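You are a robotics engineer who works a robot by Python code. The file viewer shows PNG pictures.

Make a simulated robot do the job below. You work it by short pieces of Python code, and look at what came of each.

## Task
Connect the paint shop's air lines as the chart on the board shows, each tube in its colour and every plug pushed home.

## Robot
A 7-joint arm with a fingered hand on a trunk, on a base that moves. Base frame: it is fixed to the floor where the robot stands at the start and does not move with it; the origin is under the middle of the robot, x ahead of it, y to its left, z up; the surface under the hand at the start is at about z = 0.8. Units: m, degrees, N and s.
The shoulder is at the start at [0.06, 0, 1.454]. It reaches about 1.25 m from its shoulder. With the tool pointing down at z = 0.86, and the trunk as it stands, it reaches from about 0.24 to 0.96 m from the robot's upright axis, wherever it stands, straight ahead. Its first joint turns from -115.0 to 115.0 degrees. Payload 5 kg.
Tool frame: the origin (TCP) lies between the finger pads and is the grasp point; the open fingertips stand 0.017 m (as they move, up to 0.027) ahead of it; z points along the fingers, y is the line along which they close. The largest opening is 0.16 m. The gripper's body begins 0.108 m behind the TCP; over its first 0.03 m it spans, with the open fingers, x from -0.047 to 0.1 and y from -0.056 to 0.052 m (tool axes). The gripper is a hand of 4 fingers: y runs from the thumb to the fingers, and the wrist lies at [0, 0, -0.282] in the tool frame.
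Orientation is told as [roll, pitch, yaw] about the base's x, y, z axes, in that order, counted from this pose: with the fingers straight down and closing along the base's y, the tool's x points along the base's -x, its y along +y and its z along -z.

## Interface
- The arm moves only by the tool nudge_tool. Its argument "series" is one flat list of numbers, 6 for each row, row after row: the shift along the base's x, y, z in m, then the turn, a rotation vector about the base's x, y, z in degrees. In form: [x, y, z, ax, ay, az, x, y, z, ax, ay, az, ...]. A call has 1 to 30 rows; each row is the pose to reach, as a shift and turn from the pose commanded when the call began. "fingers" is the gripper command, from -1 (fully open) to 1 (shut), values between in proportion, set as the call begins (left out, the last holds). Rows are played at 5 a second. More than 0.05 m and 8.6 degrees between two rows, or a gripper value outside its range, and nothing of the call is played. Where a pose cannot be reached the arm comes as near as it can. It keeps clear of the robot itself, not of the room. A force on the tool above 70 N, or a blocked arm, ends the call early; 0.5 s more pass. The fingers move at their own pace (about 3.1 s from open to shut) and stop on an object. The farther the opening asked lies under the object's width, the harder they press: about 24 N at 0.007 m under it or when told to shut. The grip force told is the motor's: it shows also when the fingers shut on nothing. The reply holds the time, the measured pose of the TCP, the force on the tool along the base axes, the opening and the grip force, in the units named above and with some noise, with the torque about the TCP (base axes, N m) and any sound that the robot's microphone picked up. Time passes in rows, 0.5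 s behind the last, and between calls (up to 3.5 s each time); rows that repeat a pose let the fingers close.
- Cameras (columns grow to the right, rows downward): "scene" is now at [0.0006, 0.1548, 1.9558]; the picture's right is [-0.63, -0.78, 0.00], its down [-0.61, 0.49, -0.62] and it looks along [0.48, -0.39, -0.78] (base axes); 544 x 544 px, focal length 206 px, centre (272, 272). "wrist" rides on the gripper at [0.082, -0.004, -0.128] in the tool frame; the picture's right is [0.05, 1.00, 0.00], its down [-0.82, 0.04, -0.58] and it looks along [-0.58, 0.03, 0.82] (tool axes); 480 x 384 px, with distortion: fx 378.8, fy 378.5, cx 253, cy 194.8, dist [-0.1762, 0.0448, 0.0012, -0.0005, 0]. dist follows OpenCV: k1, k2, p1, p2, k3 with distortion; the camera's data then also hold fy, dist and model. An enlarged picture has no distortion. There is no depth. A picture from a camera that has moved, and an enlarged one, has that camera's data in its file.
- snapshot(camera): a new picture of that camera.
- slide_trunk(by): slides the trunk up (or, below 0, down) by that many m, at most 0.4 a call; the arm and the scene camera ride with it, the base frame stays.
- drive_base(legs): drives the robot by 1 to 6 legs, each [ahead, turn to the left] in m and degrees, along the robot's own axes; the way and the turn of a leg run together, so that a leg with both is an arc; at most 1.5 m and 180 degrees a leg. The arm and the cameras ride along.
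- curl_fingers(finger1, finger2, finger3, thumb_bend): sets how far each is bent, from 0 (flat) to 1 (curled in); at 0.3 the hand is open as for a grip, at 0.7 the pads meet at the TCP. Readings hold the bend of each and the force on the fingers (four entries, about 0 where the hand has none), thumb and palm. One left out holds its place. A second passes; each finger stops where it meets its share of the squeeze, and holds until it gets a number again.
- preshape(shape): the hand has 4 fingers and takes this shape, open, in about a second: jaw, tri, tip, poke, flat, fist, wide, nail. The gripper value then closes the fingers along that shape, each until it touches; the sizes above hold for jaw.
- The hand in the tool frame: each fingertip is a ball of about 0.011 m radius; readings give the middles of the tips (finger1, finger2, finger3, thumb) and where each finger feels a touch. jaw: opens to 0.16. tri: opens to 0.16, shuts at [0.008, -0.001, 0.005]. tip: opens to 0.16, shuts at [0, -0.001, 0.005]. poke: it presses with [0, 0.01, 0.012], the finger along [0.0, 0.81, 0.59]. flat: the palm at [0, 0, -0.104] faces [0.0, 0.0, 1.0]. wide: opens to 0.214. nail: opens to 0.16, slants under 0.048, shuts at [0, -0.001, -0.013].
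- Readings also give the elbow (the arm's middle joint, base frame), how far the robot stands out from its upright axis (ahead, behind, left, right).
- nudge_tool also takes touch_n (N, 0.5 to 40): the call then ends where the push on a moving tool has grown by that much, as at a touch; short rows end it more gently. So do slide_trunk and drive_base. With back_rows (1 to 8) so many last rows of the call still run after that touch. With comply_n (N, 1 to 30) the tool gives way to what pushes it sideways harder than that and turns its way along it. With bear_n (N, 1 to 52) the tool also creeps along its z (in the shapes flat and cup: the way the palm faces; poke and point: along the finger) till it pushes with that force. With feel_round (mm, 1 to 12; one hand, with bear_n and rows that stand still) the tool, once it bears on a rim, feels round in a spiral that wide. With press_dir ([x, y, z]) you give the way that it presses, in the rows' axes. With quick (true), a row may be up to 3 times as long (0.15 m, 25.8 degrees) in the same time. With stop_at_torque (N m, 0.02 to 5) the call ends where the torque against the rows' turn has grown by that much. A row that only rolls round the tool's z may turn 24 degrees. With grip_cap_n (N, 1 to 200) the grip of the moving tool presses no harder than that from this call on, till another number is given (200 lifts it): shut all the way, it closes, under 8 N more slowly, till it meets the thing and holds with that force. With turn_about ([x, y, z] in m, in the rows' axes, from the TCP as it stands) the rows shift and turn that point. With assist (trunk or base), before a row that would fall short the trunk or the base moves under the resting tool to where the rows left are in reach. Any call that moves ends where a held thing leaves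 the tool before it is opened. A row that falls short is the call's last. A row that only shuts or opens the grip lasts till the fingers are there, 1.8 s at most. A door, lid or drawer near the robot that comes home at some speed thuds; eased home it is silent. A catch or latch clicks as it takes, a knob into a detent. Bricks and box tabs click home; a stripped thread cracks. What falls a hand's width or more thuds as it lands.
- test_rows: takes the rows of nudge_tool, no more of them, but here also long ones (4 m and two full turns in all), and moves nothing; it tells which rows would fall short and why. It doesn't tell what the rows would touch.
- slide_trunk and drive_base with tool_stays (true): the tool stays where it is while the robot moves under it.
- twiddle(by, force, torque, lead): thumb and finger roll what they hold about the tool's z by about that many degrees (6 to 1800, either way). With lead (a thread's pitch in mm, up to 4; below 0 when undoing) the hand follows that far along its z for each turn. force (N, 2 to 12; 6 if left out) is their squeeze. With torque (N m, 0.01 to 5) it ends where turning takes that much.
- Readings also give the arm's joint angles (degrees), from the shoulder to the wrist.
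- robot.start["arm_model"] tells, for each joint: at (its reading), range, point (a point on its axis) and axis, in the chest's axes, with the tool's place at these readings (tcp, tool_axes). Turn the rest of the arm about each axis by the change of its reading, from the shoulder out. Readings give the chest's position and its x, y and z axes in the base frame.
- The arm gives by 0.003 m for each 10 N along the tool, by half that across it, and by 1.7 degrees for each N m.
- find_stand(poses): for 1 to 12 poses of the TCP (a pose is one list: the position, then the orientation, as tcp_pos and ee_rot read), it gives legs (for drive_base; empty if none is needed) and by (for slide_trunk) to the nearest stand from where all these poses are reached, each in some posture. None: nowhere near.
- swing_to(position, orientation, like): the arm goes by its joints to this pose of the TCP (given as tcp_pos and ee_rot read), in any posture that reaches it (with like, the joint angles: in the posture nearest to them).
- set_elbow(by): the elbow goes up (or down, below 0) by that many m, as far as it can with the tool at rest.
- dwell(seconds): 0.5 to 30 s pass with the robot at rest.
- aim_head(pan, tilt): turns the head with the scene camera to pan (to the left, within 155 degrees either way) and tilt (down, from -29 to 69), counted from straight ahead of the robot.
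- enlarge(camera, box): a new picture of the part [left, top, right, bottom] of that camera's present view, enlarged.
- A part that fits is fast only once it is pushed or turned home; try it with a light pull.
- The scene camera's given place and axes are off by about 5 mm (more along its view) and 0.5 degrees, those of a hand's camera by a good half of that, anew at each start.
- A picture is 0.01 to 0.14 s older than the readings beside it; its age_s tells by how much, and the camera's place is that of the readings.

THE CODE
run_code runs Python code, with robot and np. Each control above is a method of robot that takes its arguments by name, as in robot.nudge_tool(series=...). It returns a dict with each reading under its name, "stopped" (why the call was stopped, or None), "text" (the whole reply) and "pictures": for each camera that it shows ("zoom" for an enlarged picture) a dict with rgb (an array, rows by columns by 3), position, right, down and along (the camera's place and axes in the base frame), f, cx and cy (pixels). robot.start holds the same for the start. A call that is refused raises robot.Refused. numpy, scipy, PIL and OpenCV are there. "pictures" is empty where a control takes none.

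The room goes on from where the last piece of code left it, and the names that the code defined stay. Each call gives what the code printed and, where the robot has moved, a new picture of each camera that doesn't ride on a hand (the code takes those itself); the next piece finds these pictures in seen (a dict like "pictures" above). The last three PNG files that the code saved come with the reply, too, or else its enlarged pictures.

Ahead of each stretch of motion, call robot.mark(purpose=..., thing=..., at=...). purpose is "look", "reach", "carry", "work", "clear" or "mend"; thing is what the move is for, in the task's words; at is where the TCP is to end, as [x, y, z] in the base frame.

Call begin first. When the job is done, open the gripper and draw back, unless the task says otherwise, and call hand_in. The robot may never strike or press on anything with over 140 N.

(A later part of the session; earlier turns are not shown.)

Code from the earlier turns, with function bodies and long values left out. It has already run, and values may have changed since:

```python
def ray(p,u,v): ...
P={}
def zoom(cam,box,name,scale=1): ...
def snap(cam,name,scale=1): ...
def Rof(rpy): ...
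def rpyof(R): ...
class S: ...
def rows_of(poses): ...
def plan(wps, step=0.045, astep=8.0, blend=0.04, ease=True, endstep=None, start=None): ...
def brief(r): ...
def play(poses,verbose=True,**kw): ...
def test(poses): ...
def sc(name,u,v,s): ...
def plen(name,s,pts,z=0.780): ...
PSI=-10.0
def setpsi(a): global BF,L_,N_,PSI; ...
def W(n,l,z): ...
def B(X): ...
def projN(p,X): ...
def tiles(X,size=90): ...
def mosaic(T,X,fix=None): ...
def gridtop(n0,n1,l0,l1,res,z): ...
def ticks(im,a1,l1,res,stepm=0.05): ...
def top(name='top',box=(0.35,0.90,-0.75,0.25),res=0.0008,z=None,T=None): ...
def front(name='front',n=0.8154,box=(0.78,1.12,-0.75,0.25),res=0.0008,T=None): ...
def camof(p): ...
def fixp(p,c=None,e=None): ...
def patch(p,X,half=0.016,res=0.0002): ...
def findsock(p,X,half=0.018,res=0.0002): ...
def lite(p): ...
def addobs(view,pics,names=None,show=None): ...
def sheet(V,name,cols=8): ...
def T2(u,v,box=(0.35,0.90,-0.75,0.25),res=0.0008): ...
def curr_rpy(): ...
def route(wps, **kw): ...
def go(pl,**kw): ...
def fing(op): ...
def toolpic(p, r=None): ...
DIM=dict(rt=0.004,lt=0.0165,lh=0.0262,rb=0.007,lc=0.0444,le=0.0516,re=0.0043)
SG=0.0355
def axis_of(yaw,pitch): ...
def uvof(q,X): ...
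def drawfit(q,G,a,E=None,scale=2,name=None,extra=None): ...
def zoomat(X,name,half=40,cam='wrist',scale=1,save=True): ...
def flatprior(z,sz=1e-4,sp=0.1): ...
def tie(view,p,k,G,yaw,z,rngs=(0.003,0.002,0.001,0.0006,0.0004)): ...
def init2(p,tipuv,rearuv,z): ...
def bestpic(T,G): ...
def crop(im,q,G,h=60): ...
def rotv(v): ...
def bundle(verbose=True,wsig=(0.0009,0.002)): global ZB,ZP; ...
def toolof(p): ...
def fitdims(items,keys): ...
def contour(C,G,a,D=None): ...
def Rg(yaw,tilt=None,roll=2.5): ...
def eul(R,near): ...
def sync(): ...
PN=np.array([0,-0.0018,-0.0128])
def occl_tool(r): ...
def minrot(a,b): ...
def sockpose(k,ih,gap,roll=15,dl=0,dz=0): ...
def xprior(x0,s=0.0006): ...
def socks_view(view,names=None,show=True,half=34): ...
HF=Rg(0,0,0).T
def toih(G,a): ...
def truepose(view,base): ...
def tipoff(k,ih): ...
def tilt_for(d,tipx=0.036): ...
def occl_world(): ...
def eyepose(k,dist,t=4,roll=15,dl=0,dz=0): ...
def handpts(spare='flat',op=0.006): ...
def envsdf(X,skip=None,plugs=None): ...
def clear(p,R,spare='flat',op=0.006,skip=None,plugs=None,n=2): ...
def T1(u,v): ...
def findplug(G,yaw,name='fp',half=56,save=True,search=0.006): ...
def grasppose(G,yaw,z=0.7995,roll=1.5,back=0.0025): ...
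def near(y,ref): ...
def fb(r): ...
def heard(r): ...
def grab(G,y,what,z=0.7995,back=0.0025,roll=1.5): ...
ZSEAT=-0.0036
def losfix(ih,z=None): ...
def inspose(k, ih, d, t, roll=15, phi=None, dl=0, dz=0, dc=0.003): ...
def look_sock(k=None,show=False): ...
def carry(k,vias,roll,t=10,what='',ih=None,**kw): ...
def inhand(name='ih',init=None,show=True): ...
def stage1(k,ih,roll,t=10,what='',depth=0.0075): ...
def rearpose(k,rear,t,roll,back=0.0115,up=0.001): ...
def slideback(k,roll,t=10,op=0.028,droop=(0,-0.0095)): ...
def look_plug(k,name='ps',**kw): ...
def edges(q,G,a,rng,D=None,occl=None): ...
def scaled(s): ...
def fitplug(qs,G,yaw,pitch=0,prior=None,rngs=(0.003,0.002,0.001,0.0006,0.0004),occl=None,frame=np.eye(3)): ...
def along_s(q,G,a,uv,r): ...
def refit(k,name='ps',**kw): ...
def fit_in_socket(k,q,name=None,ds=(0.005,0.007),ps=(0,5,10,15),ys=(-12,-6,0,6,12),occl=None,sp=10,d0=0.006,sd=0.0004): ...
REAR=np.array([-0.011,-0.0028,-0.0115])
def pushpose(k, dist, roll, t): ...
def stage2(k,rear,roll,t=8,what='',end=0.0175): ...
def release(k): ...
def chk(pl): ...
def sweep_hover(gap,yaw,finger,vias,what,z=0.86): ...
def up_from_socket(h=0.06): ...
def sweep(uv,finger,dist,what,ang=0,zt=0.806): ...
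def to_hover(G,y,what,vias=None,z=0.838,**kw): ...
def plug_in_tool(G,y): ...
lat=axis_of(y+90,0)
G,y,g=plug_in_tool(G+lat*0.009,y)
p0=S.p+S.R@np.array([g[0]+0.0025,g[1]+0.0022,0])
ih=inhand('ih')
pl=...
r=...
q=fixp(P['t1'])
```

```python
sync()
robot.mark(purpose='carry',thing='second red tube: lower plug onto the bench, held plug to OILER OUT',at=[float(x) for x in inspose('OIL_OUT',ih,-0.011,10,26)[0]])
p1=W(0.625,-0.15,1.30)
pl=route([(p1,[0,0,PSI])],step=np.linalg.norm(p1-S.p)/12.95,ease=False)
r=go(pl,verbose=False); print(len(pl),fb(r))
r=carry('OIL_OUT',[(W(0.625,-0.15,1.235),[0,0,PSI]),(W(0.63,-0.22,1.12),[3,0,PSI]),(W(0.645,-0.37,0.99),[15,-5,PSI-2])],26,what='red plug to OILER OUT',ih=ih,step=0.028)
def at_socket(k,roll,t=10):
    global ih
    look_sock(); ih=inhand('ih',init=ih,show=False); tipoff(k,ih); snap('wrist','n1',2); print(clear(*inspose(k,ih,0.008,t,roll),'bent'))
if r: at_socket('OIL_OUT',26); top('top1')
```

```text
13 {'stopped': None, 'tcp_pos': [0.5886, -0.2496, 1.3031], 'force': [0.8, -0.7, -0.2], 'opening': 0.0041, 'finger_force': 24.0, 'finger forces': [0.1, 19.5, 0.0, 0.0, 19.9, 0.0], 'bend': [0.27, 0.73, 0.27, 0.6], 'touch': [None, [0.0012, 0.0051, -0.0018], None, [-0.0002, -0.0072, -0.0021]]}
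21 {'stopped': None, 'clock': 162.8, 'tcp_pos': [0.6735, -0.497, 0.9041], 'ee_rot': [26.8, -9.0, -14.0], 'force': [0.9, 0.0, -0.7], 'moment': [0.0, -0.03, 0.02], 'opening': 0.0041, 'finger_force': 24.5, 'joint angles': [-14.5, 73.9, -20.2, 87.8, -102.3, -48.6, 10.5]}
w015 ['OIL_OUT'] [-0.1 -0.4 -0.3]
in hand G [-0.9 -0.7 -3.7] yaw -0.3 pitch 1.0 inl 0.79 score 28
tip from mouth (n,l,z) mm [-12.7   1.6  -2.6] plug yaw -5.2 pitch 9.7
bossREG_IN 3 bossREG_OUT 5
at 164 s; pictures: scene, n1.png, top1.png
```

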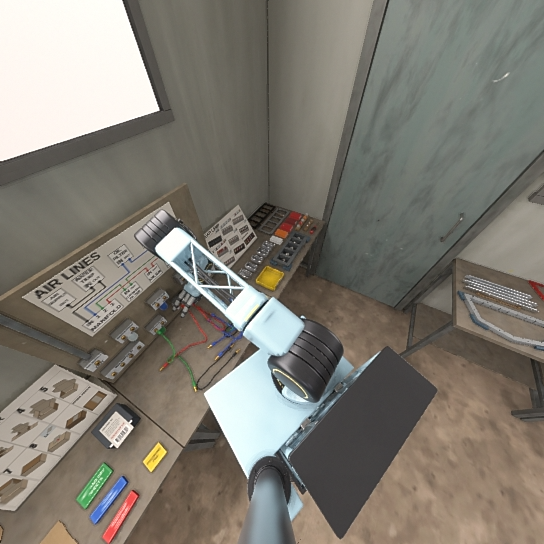

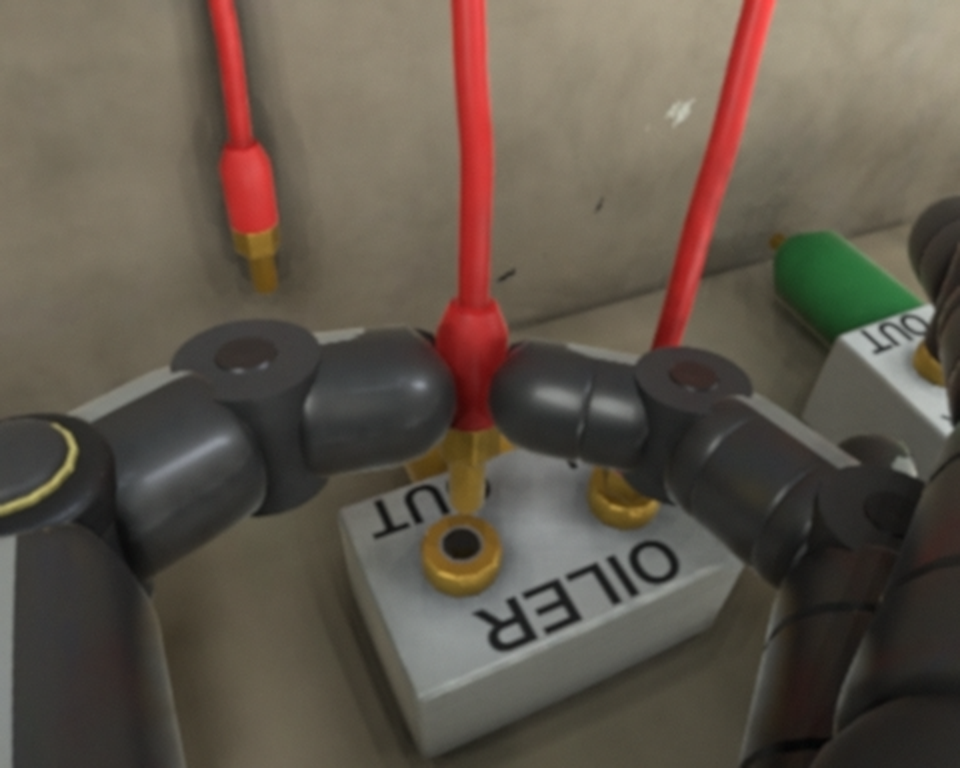

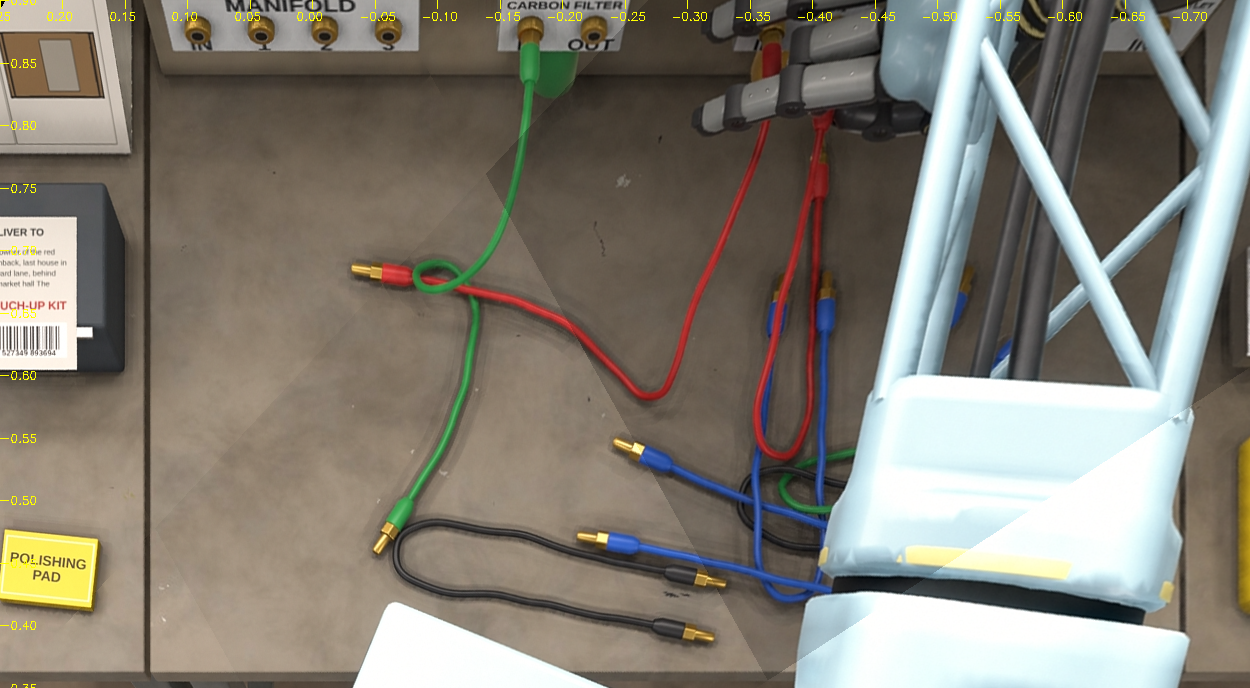

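```python
robot.mark(purpose='mend',thing='free plug of the second red tube, laid where it can be picked up',at=[float(x) for x in W(0.55,-0.045,1.25)])
e0=curr_rpy()
pl=route([(S.p-N_*0.07+[0,0,0.02],e0),(W(0.60,-0.40,1.12),[8,-3,-40]),(W(0.57,-0.36,1.34),[0,0,-85]),(W(0.55,-0.06,1.35),[0,0,-100]),(W(0.55,-0.045,1.29),[0,0,-100])],step=0.035,astep=8,blend=0.05)
if chk(pl):
    r=go(pl,verbose=False); print(len(pl),fb(r)); heard(r); zoom('scene',[90,310,220,440],'t1',1.7)
```

```text
26 {'stopped': None, 'tcp_pos': [0.5328, -0.1354, 1.294], 'force': [-0.2, 0.1, -0.4], 'opening': 0.0034, 'finger_force': 24.2, 'finger forces': [0.0, 19.3, 0.1, 0.0, 19.3, 0.0], 'bend': [0.27, 0.73, 0.27, 0.6], 'touch': [None, [0.0006, 0.0062, -0.0021], None, [0.0015, -0.0062, -0.0004]]}
at 170 s; pictures: scene, t1.png
```

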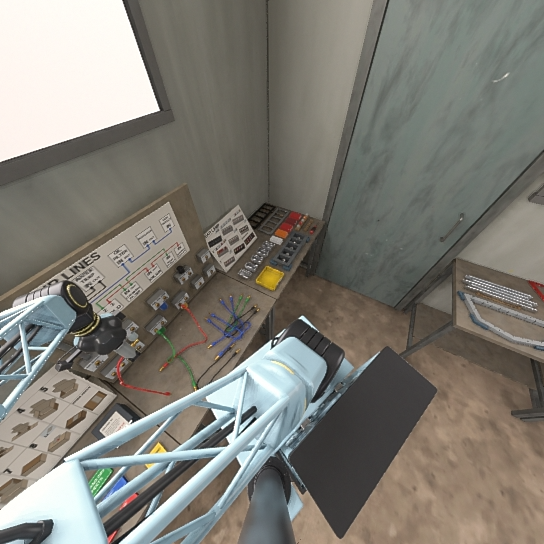

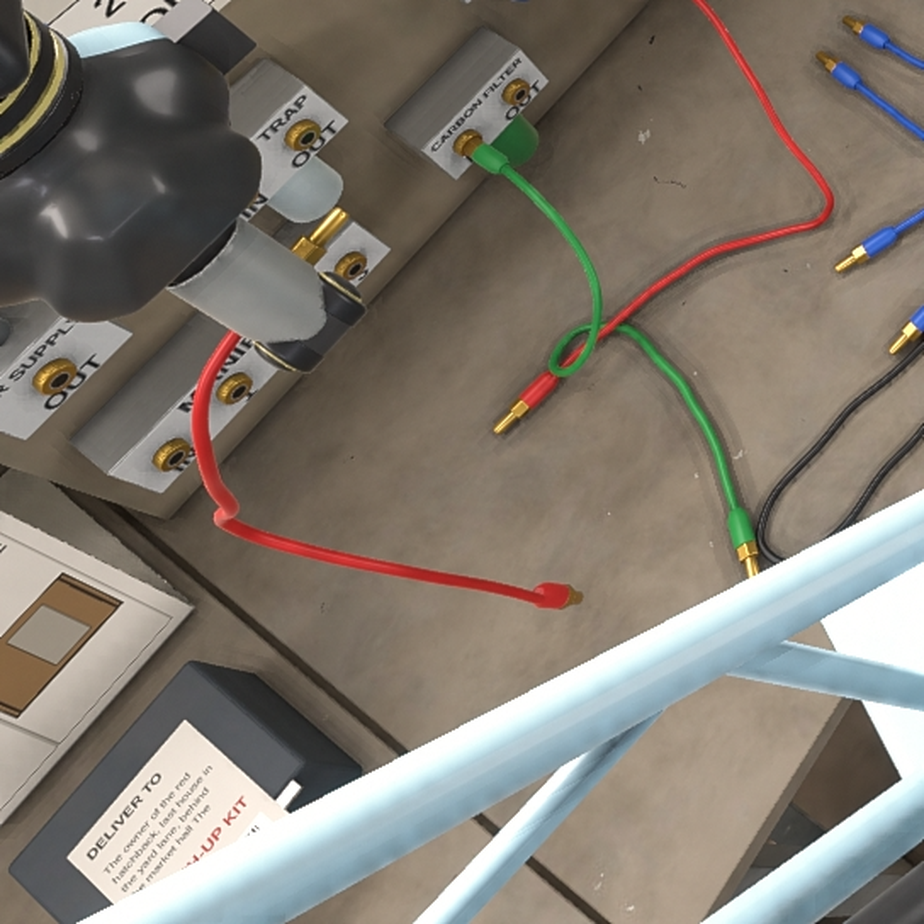

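```python
pl=route([(W(0.56,0.03,1.31),[0,0,-10]),(W(0.55,0.09,1.29),[0,0,80])],step=0.035,astep=8.3,blend=0.03)
if chk(pl):
    r=go(pl,verbose=False); print(len(pl),brief(r)); heard(r); zoom('scene',[90,310,220,440],'t1',1.7); snap('wrist','n1',2)
```

```text
23 {'stopped': None, 'clock': 178.2, 'tcp_pos': [0.5539, -0.0029, 1.2933], 'ee_rot': [0.2, 0.1, 79.7], 'force': [-0.8, 0.4, 0.0], 'moment': [0.01, 0.0, 0.0], 'opening': 0.0034, 'finger_force': 23.7, 'joint angles': [-89.1, 30.8, -41.6, 112.6, -152.4, -47.0, 10.8]}
at 179 s; pictures: scene, t1.png, n1.png
```

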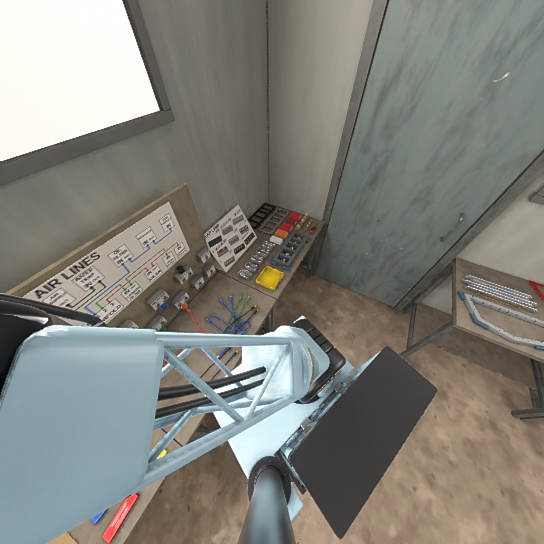

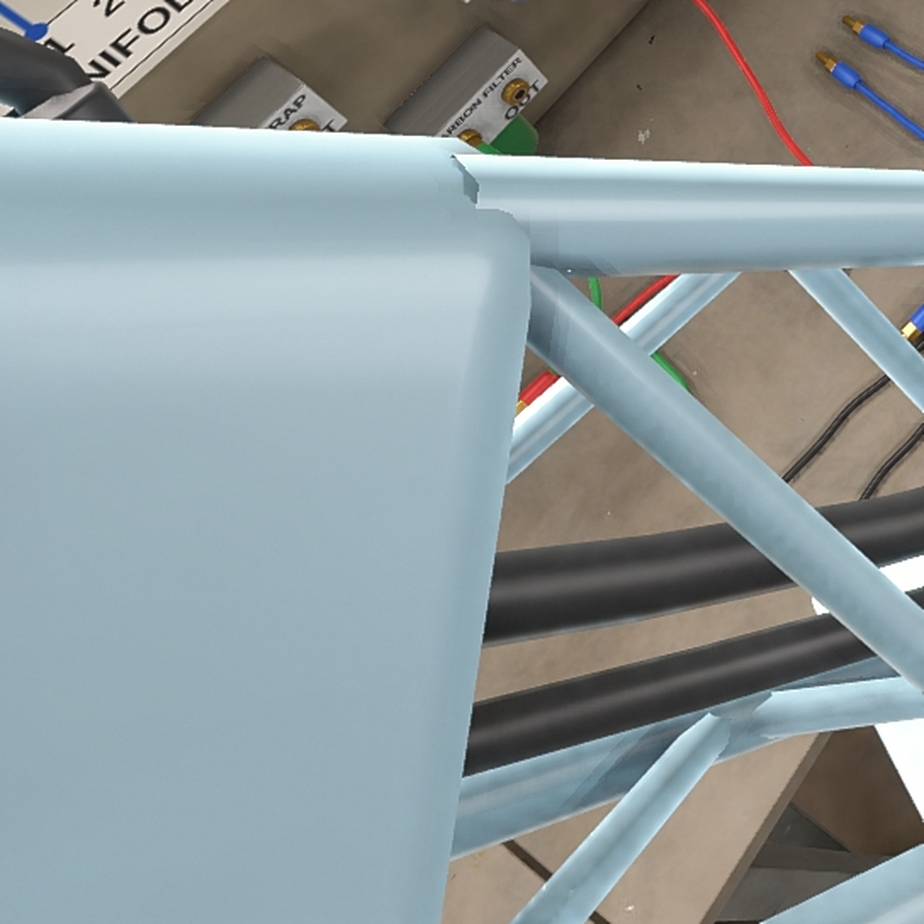

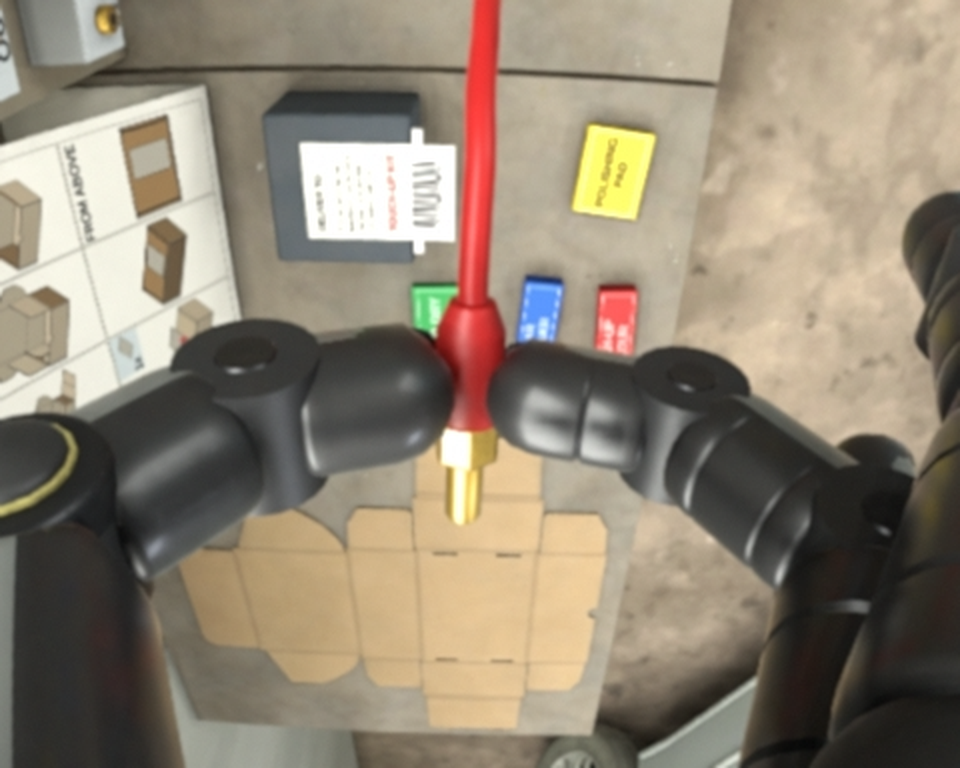

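```python
import inspect
sync()
print(S.p, B(S.p), S.rpy)
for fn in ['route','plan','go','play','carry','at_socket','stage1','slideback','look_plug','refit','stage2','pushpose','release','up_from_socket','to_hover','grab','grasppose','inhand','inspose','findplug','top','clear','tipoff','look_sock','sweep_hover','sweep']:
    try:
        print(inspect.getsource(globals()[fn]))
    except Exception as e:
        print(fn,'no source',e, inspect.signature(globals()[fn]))
snap('scene','s0',2)
top('top0')
```

```text
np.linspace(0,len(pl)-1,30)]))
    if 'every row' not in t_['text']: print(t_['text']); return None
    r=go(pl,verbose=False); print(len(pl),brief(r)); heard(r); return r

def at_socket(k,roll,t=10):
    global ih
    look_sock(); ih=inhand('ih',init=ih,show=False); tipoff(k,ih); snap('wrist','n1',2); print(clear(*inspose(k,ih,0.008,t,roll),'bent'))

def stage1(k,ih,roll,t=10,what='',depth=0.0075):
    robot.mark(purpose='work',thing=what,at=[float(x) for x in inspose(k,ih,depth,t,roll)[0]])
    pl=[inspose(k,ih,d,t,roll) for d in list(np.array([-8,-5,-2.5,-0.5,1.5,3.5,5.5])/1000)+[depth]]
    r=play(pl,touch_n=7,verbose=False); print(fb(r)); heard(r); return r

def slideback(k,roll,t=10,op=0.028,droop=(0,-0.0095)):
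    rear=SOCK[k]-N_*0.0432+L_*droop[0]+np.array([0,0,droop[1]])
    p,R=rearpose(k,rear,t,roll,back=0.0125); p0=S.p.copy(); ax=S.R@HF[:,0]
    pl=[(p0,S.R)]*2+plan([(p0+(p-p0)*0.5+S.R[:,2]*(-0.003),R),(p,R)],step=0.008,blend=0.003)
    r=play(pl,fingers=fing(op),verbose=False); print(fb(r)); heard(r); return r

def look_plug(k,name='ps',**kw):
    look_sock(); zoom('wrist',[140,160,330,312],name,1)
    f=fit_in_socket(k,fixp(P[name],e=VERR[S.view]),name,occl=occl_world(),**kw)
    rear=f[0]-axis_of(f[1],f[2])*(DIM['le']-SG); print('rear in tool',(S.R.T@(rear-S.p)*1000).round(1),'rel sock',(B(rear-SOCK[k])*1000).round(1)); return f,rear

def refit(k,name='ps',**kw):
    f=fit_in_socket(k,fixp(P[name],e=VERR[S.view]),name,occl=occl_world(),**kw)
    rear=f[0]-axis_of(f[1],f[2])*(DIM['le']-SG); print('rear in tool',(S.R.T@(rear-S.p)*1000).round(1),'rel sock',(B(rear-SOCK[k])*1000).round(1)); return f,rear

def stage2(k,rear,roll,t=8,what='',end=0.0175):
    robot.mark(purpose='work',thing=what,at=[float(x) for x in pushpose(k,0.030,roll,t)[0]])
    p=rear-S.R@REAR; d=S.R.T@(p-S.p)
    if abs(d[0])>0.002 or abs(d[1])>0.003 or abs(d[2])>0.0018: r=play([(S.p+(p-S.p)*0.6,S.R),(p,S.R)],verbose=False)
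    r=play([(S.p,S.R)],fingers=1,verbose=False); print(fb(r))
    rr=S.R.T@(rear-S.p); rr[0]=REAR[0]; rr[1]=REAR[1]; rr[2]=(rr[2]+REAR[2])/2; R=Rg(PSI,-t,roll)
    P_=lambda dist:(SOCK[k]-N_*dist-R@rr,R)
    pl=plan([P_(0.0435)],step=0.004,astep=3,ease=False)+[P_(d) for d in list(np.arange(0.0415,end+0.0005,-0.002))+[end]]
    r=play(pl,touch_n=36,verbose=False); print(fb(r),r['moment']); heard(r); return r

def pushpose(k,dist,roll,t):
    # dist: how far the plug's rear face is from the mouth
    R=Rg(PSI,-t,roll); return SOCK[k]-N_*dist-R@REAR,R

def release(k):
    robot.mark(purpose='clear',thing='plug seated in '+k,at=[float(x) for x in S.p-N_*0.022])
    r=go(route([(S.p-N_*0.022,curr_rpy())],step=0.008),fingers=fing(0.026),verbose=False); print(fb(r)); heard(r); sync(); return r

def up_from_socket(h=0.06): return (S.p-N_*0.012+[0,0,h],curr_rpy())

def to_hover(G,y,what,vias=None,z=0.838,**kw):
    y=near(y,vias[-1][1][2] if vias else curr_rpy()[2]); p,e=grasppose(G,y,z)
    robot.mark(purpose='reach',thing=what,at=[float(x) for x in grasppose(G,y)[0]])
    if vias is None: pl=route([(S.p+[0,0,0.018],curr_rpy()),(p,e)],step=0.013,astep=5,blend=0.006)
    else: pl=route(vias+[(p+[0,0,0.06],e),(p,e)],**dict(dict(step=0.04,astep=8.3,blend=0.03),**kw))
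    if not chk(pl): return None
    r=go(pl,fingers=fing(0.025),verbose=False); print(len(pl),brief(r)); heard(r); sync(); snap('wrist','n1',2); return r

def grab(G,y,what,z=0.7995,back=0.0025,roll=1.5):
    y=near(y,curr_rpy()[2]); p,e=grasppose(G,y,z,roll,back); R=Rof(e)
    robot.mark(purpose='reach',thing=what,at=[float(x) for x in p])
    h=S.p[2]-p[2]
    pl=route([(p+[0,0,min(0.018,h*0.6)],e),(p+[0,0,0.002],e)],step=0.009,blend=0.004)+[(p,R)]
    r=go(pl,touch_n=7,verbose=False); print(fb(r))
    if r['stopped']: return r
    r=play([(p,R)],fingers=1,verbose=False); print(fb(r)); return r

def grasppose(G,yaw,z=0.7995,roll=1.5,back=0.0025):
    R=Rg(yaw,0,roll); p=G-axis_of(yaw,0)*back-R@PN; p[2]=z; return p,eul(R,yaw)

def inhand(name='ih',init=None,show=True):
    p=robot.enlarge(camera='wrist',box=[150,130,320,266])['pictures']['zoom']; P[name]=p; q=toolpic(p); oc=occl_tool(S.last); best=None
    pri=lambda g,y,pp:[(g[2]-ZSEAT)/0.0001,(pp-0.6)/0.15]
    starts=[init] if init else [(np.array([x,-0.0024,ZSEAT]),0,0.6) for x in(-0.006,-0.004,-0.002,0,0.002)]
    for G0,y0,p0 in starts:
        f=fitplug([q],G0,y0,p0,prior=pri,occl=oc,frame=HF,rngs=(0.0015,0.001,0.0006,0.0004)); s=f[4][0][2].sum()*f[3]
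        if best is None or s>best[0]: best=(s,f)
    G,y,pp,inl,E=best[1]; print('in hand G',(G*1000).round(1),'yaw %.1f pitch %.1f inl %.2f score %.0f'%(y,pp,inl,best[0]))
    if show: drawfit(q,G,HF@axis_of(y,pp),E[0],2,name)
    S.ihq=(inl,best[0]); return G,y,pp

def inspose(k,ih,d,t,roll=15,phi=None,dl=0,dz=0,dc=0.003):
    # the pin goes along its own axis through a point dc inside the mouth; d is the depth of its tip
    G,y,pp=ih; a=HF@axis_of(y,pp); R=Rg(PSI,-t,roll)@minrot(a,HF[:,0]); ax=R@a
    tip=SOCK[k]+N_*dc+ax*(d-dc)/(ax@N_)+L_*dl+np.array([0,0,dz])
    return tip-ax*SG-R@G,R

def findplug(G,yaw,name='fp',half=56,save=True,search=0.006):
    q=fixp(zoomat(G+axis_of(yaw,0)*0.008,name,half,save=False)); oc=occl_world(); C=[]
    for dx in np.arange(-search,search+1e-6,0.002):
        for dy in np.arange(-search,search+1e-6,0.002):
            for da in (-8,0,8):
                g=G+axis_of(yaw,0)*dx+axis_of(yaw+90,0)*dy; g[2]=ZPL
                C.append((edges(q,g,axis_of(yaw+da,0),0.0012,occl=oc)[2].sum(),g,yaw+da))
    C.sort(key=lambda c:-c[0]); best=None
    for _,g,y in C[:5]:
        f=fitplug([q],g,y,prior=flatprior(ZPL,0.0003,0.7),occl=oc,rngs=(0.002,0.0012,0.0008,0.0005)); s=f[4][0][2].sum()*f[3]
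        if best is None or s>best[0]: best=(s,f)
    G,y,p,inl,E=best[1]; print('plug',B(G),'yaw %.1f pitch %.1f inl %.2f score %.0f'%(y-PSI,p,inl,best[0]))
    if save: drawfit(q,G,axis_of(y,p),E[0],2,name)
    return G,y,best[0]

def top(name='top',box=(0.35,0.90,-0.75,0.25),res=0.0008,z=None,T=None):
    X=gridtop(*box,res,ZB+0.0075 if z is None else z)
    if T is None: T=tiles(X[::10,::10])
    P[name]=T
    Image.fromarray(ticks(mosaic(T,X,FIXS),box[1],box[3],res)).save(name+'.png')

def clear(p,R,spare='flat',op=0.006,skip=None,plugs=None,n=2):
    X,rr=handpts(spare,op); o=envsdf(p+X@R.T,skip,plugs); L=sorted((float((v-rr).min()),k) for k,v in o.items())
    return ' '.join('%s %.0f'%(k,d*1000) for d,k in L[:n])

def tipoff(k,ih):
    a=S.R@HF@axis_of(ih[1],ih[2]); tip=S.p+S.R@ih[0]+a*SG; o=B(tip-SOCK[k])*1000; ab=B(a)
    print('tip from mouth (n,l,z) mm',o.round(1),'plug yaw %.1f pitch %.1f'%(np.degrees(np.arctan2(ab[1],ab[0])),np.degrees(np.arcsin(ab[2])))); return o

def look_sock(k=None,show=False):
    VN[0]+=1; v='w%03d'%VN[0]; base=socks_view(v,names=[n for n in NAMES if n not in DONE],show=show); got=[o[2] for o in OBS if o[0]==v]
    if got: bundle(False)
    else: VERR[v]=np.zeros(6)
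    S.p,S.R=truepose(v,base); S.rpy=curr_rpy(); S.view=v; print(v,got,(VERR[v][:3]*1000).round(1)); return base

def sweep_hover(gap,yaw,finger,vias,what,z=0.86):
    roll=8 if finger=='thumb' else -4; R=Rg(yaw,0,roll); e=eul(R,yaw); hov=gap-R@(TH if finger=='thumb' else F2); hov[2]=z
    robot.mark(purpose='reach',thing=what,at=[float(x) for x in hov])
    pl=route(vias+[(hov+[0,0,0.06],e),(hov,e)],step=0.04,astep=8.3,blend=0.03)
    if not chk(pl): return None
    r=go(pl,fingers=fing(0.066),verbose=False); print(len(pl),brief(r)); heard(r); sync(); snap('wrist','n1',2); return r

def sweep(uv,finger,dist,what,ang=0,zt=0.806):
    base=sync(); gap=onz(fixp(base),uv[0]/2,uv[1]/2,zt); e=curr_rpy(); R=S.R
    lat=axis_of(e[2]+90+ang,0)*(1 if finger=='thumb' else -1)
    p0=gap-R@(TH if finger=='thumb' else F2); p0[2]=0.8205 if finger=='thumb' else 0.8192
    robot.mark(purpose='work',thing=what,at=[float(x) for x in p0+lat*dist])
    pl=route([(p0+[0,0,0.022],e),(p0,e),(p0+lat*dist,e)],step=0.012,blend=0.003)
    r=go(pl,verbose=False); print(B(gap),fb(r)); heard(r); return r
at 183 s; pictures: s0.png, top0.png
```

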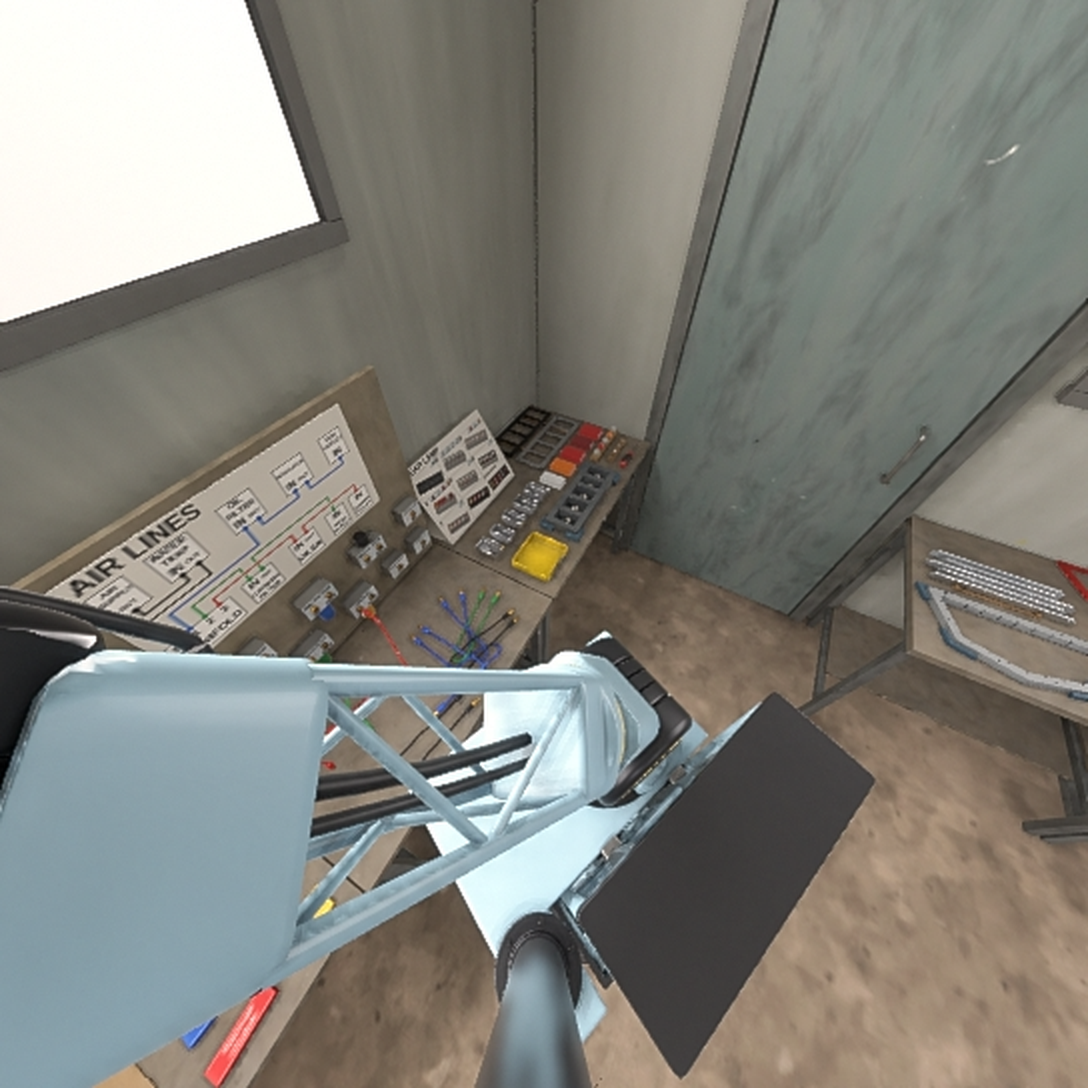

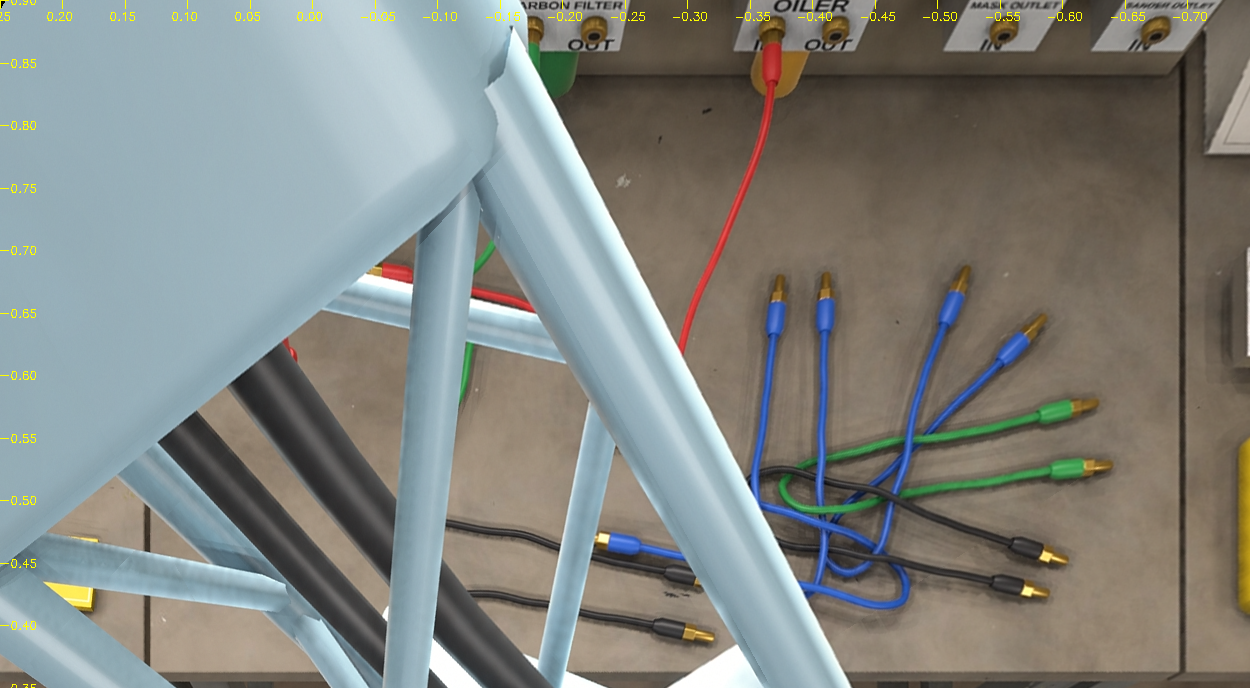

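```python
print(B(S.p),S.rpy, ih, ZSEAT, REAR, PN, SG, DIM, HF)
snap('wrist','n1',2)
```

```text
[0.55   0.0896 1.2924] [ 0.0809  0.1817 79.773 ] (array([-0.0009, -0.0007, -0.0037]), np.float64(-0.29648750032038995), np.float64(0.9592161574153873)) -0.0036 [-0.011  -0.0028 -0.0115] [ 0.     -0.0018 -0.0128] 0.0355 {'rt': 0.0038, 'lt': 0.017, 'lh': 0.0255, 'rb': 0.007, 'lc': 0.0442, 'le': 0.0502, 're': 0.0045, 'cs': 0.0003, 'cr': 0.0007} [[-1.  0.  0.]
 [ 0.  1.  0.]
 [ 0.  0. -1.]]
at 187 s; pictures: n1.png
```

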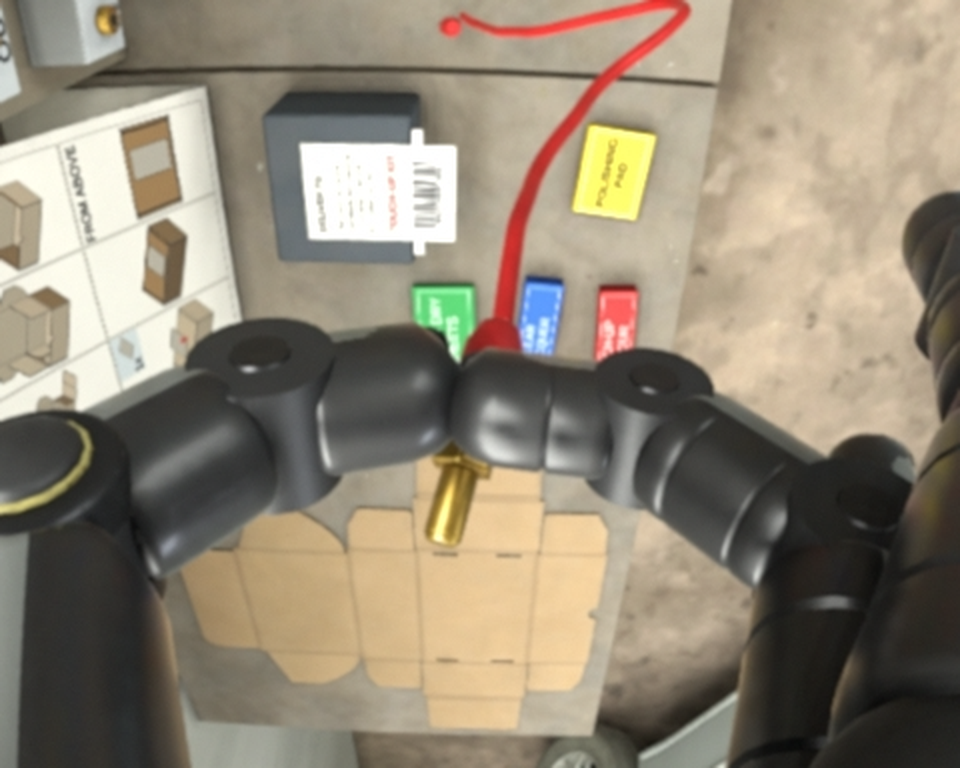

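```python
print(S.last['text'])
ih2=inhand('ih',init=None)
zoom('wrist',[190,140,310,290],'n2',2)
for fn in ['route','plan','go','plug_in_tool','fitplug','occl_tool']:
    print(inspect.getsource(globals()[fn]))
```

```text
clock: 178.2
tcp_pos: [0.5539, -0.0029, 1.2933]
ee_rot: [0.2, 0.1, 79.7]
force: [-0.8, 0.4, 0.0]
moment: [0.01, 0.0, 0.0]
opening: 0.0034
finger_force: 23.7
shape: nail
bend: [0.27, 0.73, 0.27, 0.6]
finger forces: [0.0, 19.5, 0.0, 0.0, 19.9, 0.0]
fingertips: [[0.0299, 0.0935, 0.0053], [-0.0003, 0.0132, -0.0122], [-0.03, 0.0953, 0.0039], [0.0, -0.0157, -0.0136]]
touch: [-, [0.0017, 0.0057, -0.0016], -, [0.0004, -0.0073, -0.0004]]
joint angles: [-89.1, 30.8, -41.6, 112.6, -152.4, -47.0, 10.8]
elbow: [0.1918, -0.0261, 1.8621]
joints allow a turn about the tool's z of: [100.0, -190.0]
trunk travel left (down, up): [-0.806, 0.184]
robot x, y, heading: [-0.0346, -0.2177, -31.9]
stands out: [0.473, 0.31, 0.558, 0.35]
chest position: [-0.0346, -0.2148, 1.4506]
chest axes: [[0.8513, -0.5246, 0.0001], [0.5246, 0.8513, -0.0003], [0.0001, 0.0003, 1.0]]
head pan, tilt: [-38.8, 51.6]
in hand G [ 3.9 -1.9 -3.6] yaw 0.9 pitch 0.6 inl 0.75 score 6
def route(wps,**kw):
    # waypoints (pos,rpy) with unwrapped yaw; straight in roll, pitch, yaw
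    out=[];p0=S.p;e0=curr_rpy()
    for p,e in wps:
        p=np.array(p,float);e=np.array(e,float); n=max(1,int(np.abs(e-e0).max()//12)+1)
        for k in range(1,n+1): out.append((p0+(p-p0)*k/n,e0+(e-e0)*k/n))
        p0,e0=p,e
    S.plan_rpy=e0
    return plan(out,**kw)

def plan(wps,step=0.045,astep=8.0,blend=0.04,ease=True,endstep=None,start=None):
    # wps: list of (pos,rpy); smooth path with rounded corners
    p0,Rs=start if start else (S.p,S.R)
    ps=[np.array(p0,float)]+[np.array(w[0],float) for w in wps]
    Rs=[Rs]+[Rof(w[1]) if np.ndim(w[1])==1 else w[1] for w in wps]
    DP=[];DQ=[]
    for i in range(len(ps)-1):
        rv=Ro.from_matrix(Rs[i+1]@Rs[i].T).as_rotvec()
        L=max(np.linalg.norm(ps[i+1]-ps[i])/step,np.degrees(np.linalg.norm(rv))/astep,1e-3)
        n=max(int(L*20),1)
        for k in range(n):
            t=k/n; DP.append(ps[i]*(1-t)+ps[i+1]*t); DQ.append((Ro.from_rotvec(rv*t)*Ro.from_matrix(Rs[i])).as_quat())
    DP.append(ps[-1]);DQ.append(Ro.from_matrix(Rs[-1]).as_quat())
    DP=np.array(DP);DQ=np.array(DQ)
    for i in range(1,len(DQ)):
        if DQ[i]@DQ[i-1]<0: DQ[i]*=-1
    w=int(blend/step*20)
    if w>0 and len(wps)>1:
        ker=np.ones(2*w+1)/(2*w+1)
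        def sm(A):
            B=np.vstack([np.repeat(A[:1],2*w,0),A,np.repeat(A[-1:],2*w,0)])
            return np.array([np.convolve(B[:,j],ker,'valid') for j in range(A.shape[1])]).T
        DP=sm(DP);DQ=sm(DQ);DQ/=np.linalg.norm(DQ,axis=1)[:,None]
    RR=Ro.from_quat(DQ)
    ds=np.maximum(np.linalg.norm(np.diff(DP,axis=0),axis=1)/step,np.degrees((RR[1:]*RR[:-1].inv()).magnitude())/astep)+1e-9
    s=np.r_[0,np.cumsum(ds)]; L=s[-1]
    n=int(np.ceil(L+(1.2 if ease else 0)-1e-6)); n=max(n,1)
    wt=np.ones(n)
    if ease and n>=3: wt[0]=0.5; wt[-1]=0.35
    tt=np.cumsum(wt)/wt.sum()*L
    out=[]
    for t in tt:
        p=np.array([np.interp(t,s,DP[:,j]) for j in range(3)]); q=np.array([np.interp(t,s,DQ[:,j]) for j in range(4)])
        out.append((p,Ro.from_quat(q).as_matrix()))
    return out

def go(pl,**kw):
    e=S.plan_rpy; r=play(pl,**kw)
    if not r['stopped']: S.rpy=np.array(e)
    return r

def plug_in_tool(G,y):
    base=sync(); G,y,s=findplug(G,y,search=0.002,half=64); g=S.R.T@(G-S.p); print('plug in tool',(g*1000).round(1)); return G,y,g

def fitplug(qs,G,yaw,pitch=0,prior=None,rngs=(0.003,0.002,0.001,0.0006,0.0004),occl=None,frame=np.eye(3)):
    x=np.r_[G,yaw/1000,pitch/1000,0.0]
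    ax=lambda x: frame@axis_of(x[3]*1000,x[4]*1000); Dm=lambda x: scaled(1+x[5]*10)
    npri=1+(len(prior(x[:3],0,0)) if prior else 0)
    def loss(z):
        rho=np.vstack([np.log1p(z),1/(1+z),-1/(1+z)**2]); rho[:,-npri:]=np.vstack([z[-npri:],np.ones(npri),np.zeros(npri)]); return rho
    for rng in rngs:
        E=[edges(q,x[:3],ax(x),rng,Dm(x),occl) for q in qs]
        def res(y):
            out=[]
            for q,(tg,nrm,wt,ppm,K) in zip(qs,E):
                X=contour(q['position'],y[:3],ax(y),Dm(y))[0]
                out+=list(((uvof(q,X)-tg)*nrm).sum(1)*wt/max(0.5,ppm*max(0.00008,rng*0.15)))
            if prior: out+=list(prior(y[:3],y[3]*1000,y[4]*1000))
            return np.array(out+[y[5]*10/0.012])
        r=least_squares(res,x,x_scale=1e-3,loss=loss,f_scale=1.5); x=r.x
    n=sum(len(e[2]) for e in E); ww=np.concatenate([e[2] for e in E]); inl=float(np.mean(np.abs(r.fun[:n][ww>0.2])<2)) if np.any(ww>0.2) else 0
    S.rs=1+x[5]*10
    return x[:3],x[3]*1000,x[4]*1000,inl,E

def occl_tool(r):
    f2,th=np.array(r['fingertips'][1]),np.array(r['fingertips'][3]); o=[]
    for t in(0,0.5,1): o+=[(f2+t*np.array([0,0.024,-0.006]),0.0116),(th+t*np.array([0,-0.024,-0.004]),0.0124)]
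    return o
at 187 s; pictures: ih.png, n2.png
```

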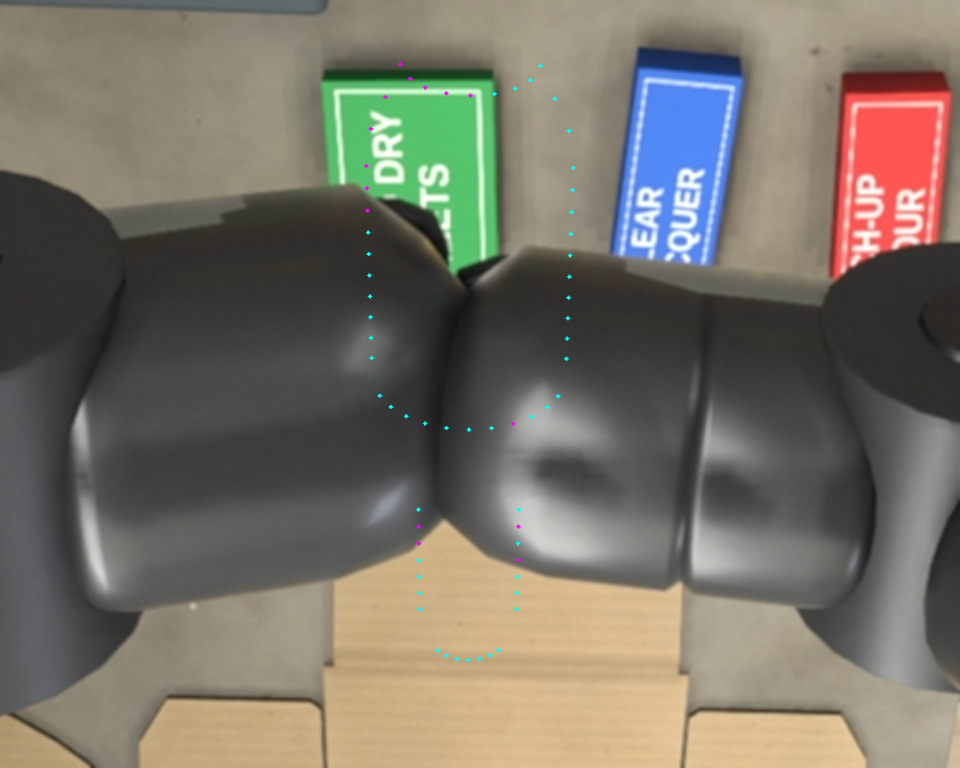

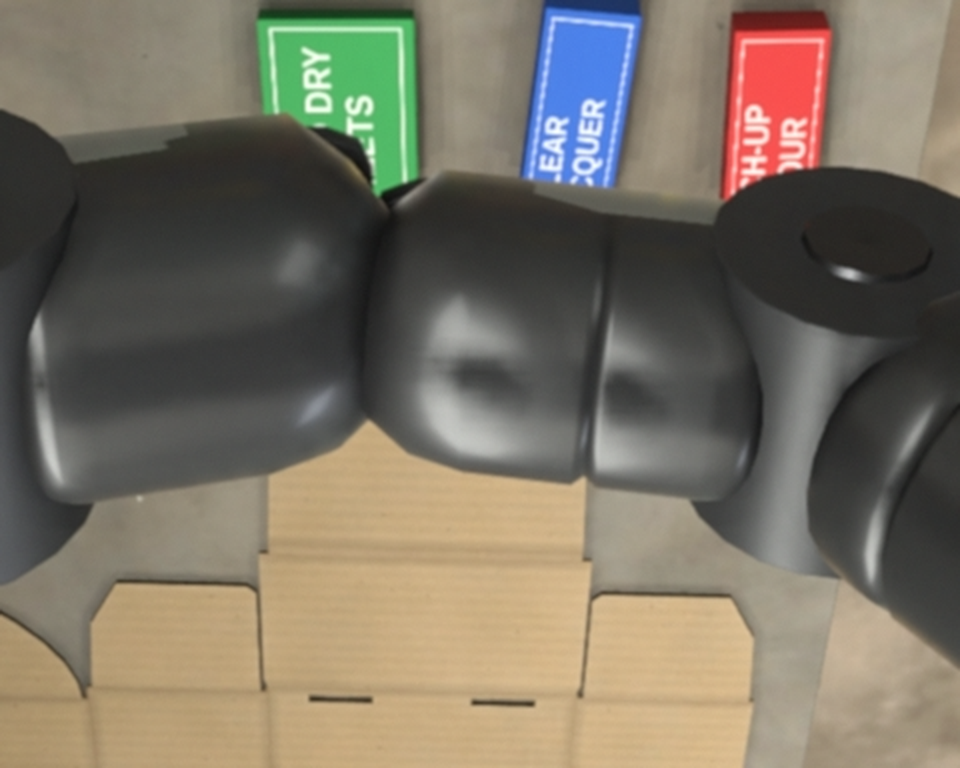

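```python
snap('wrist','n1',2)
top('top0',box=(0.25,0.90,-0.45,0.55))
snap('scene','s0',2)
```

```text
at 187 s; pictures: n1.png, top0.png, s0.png
```

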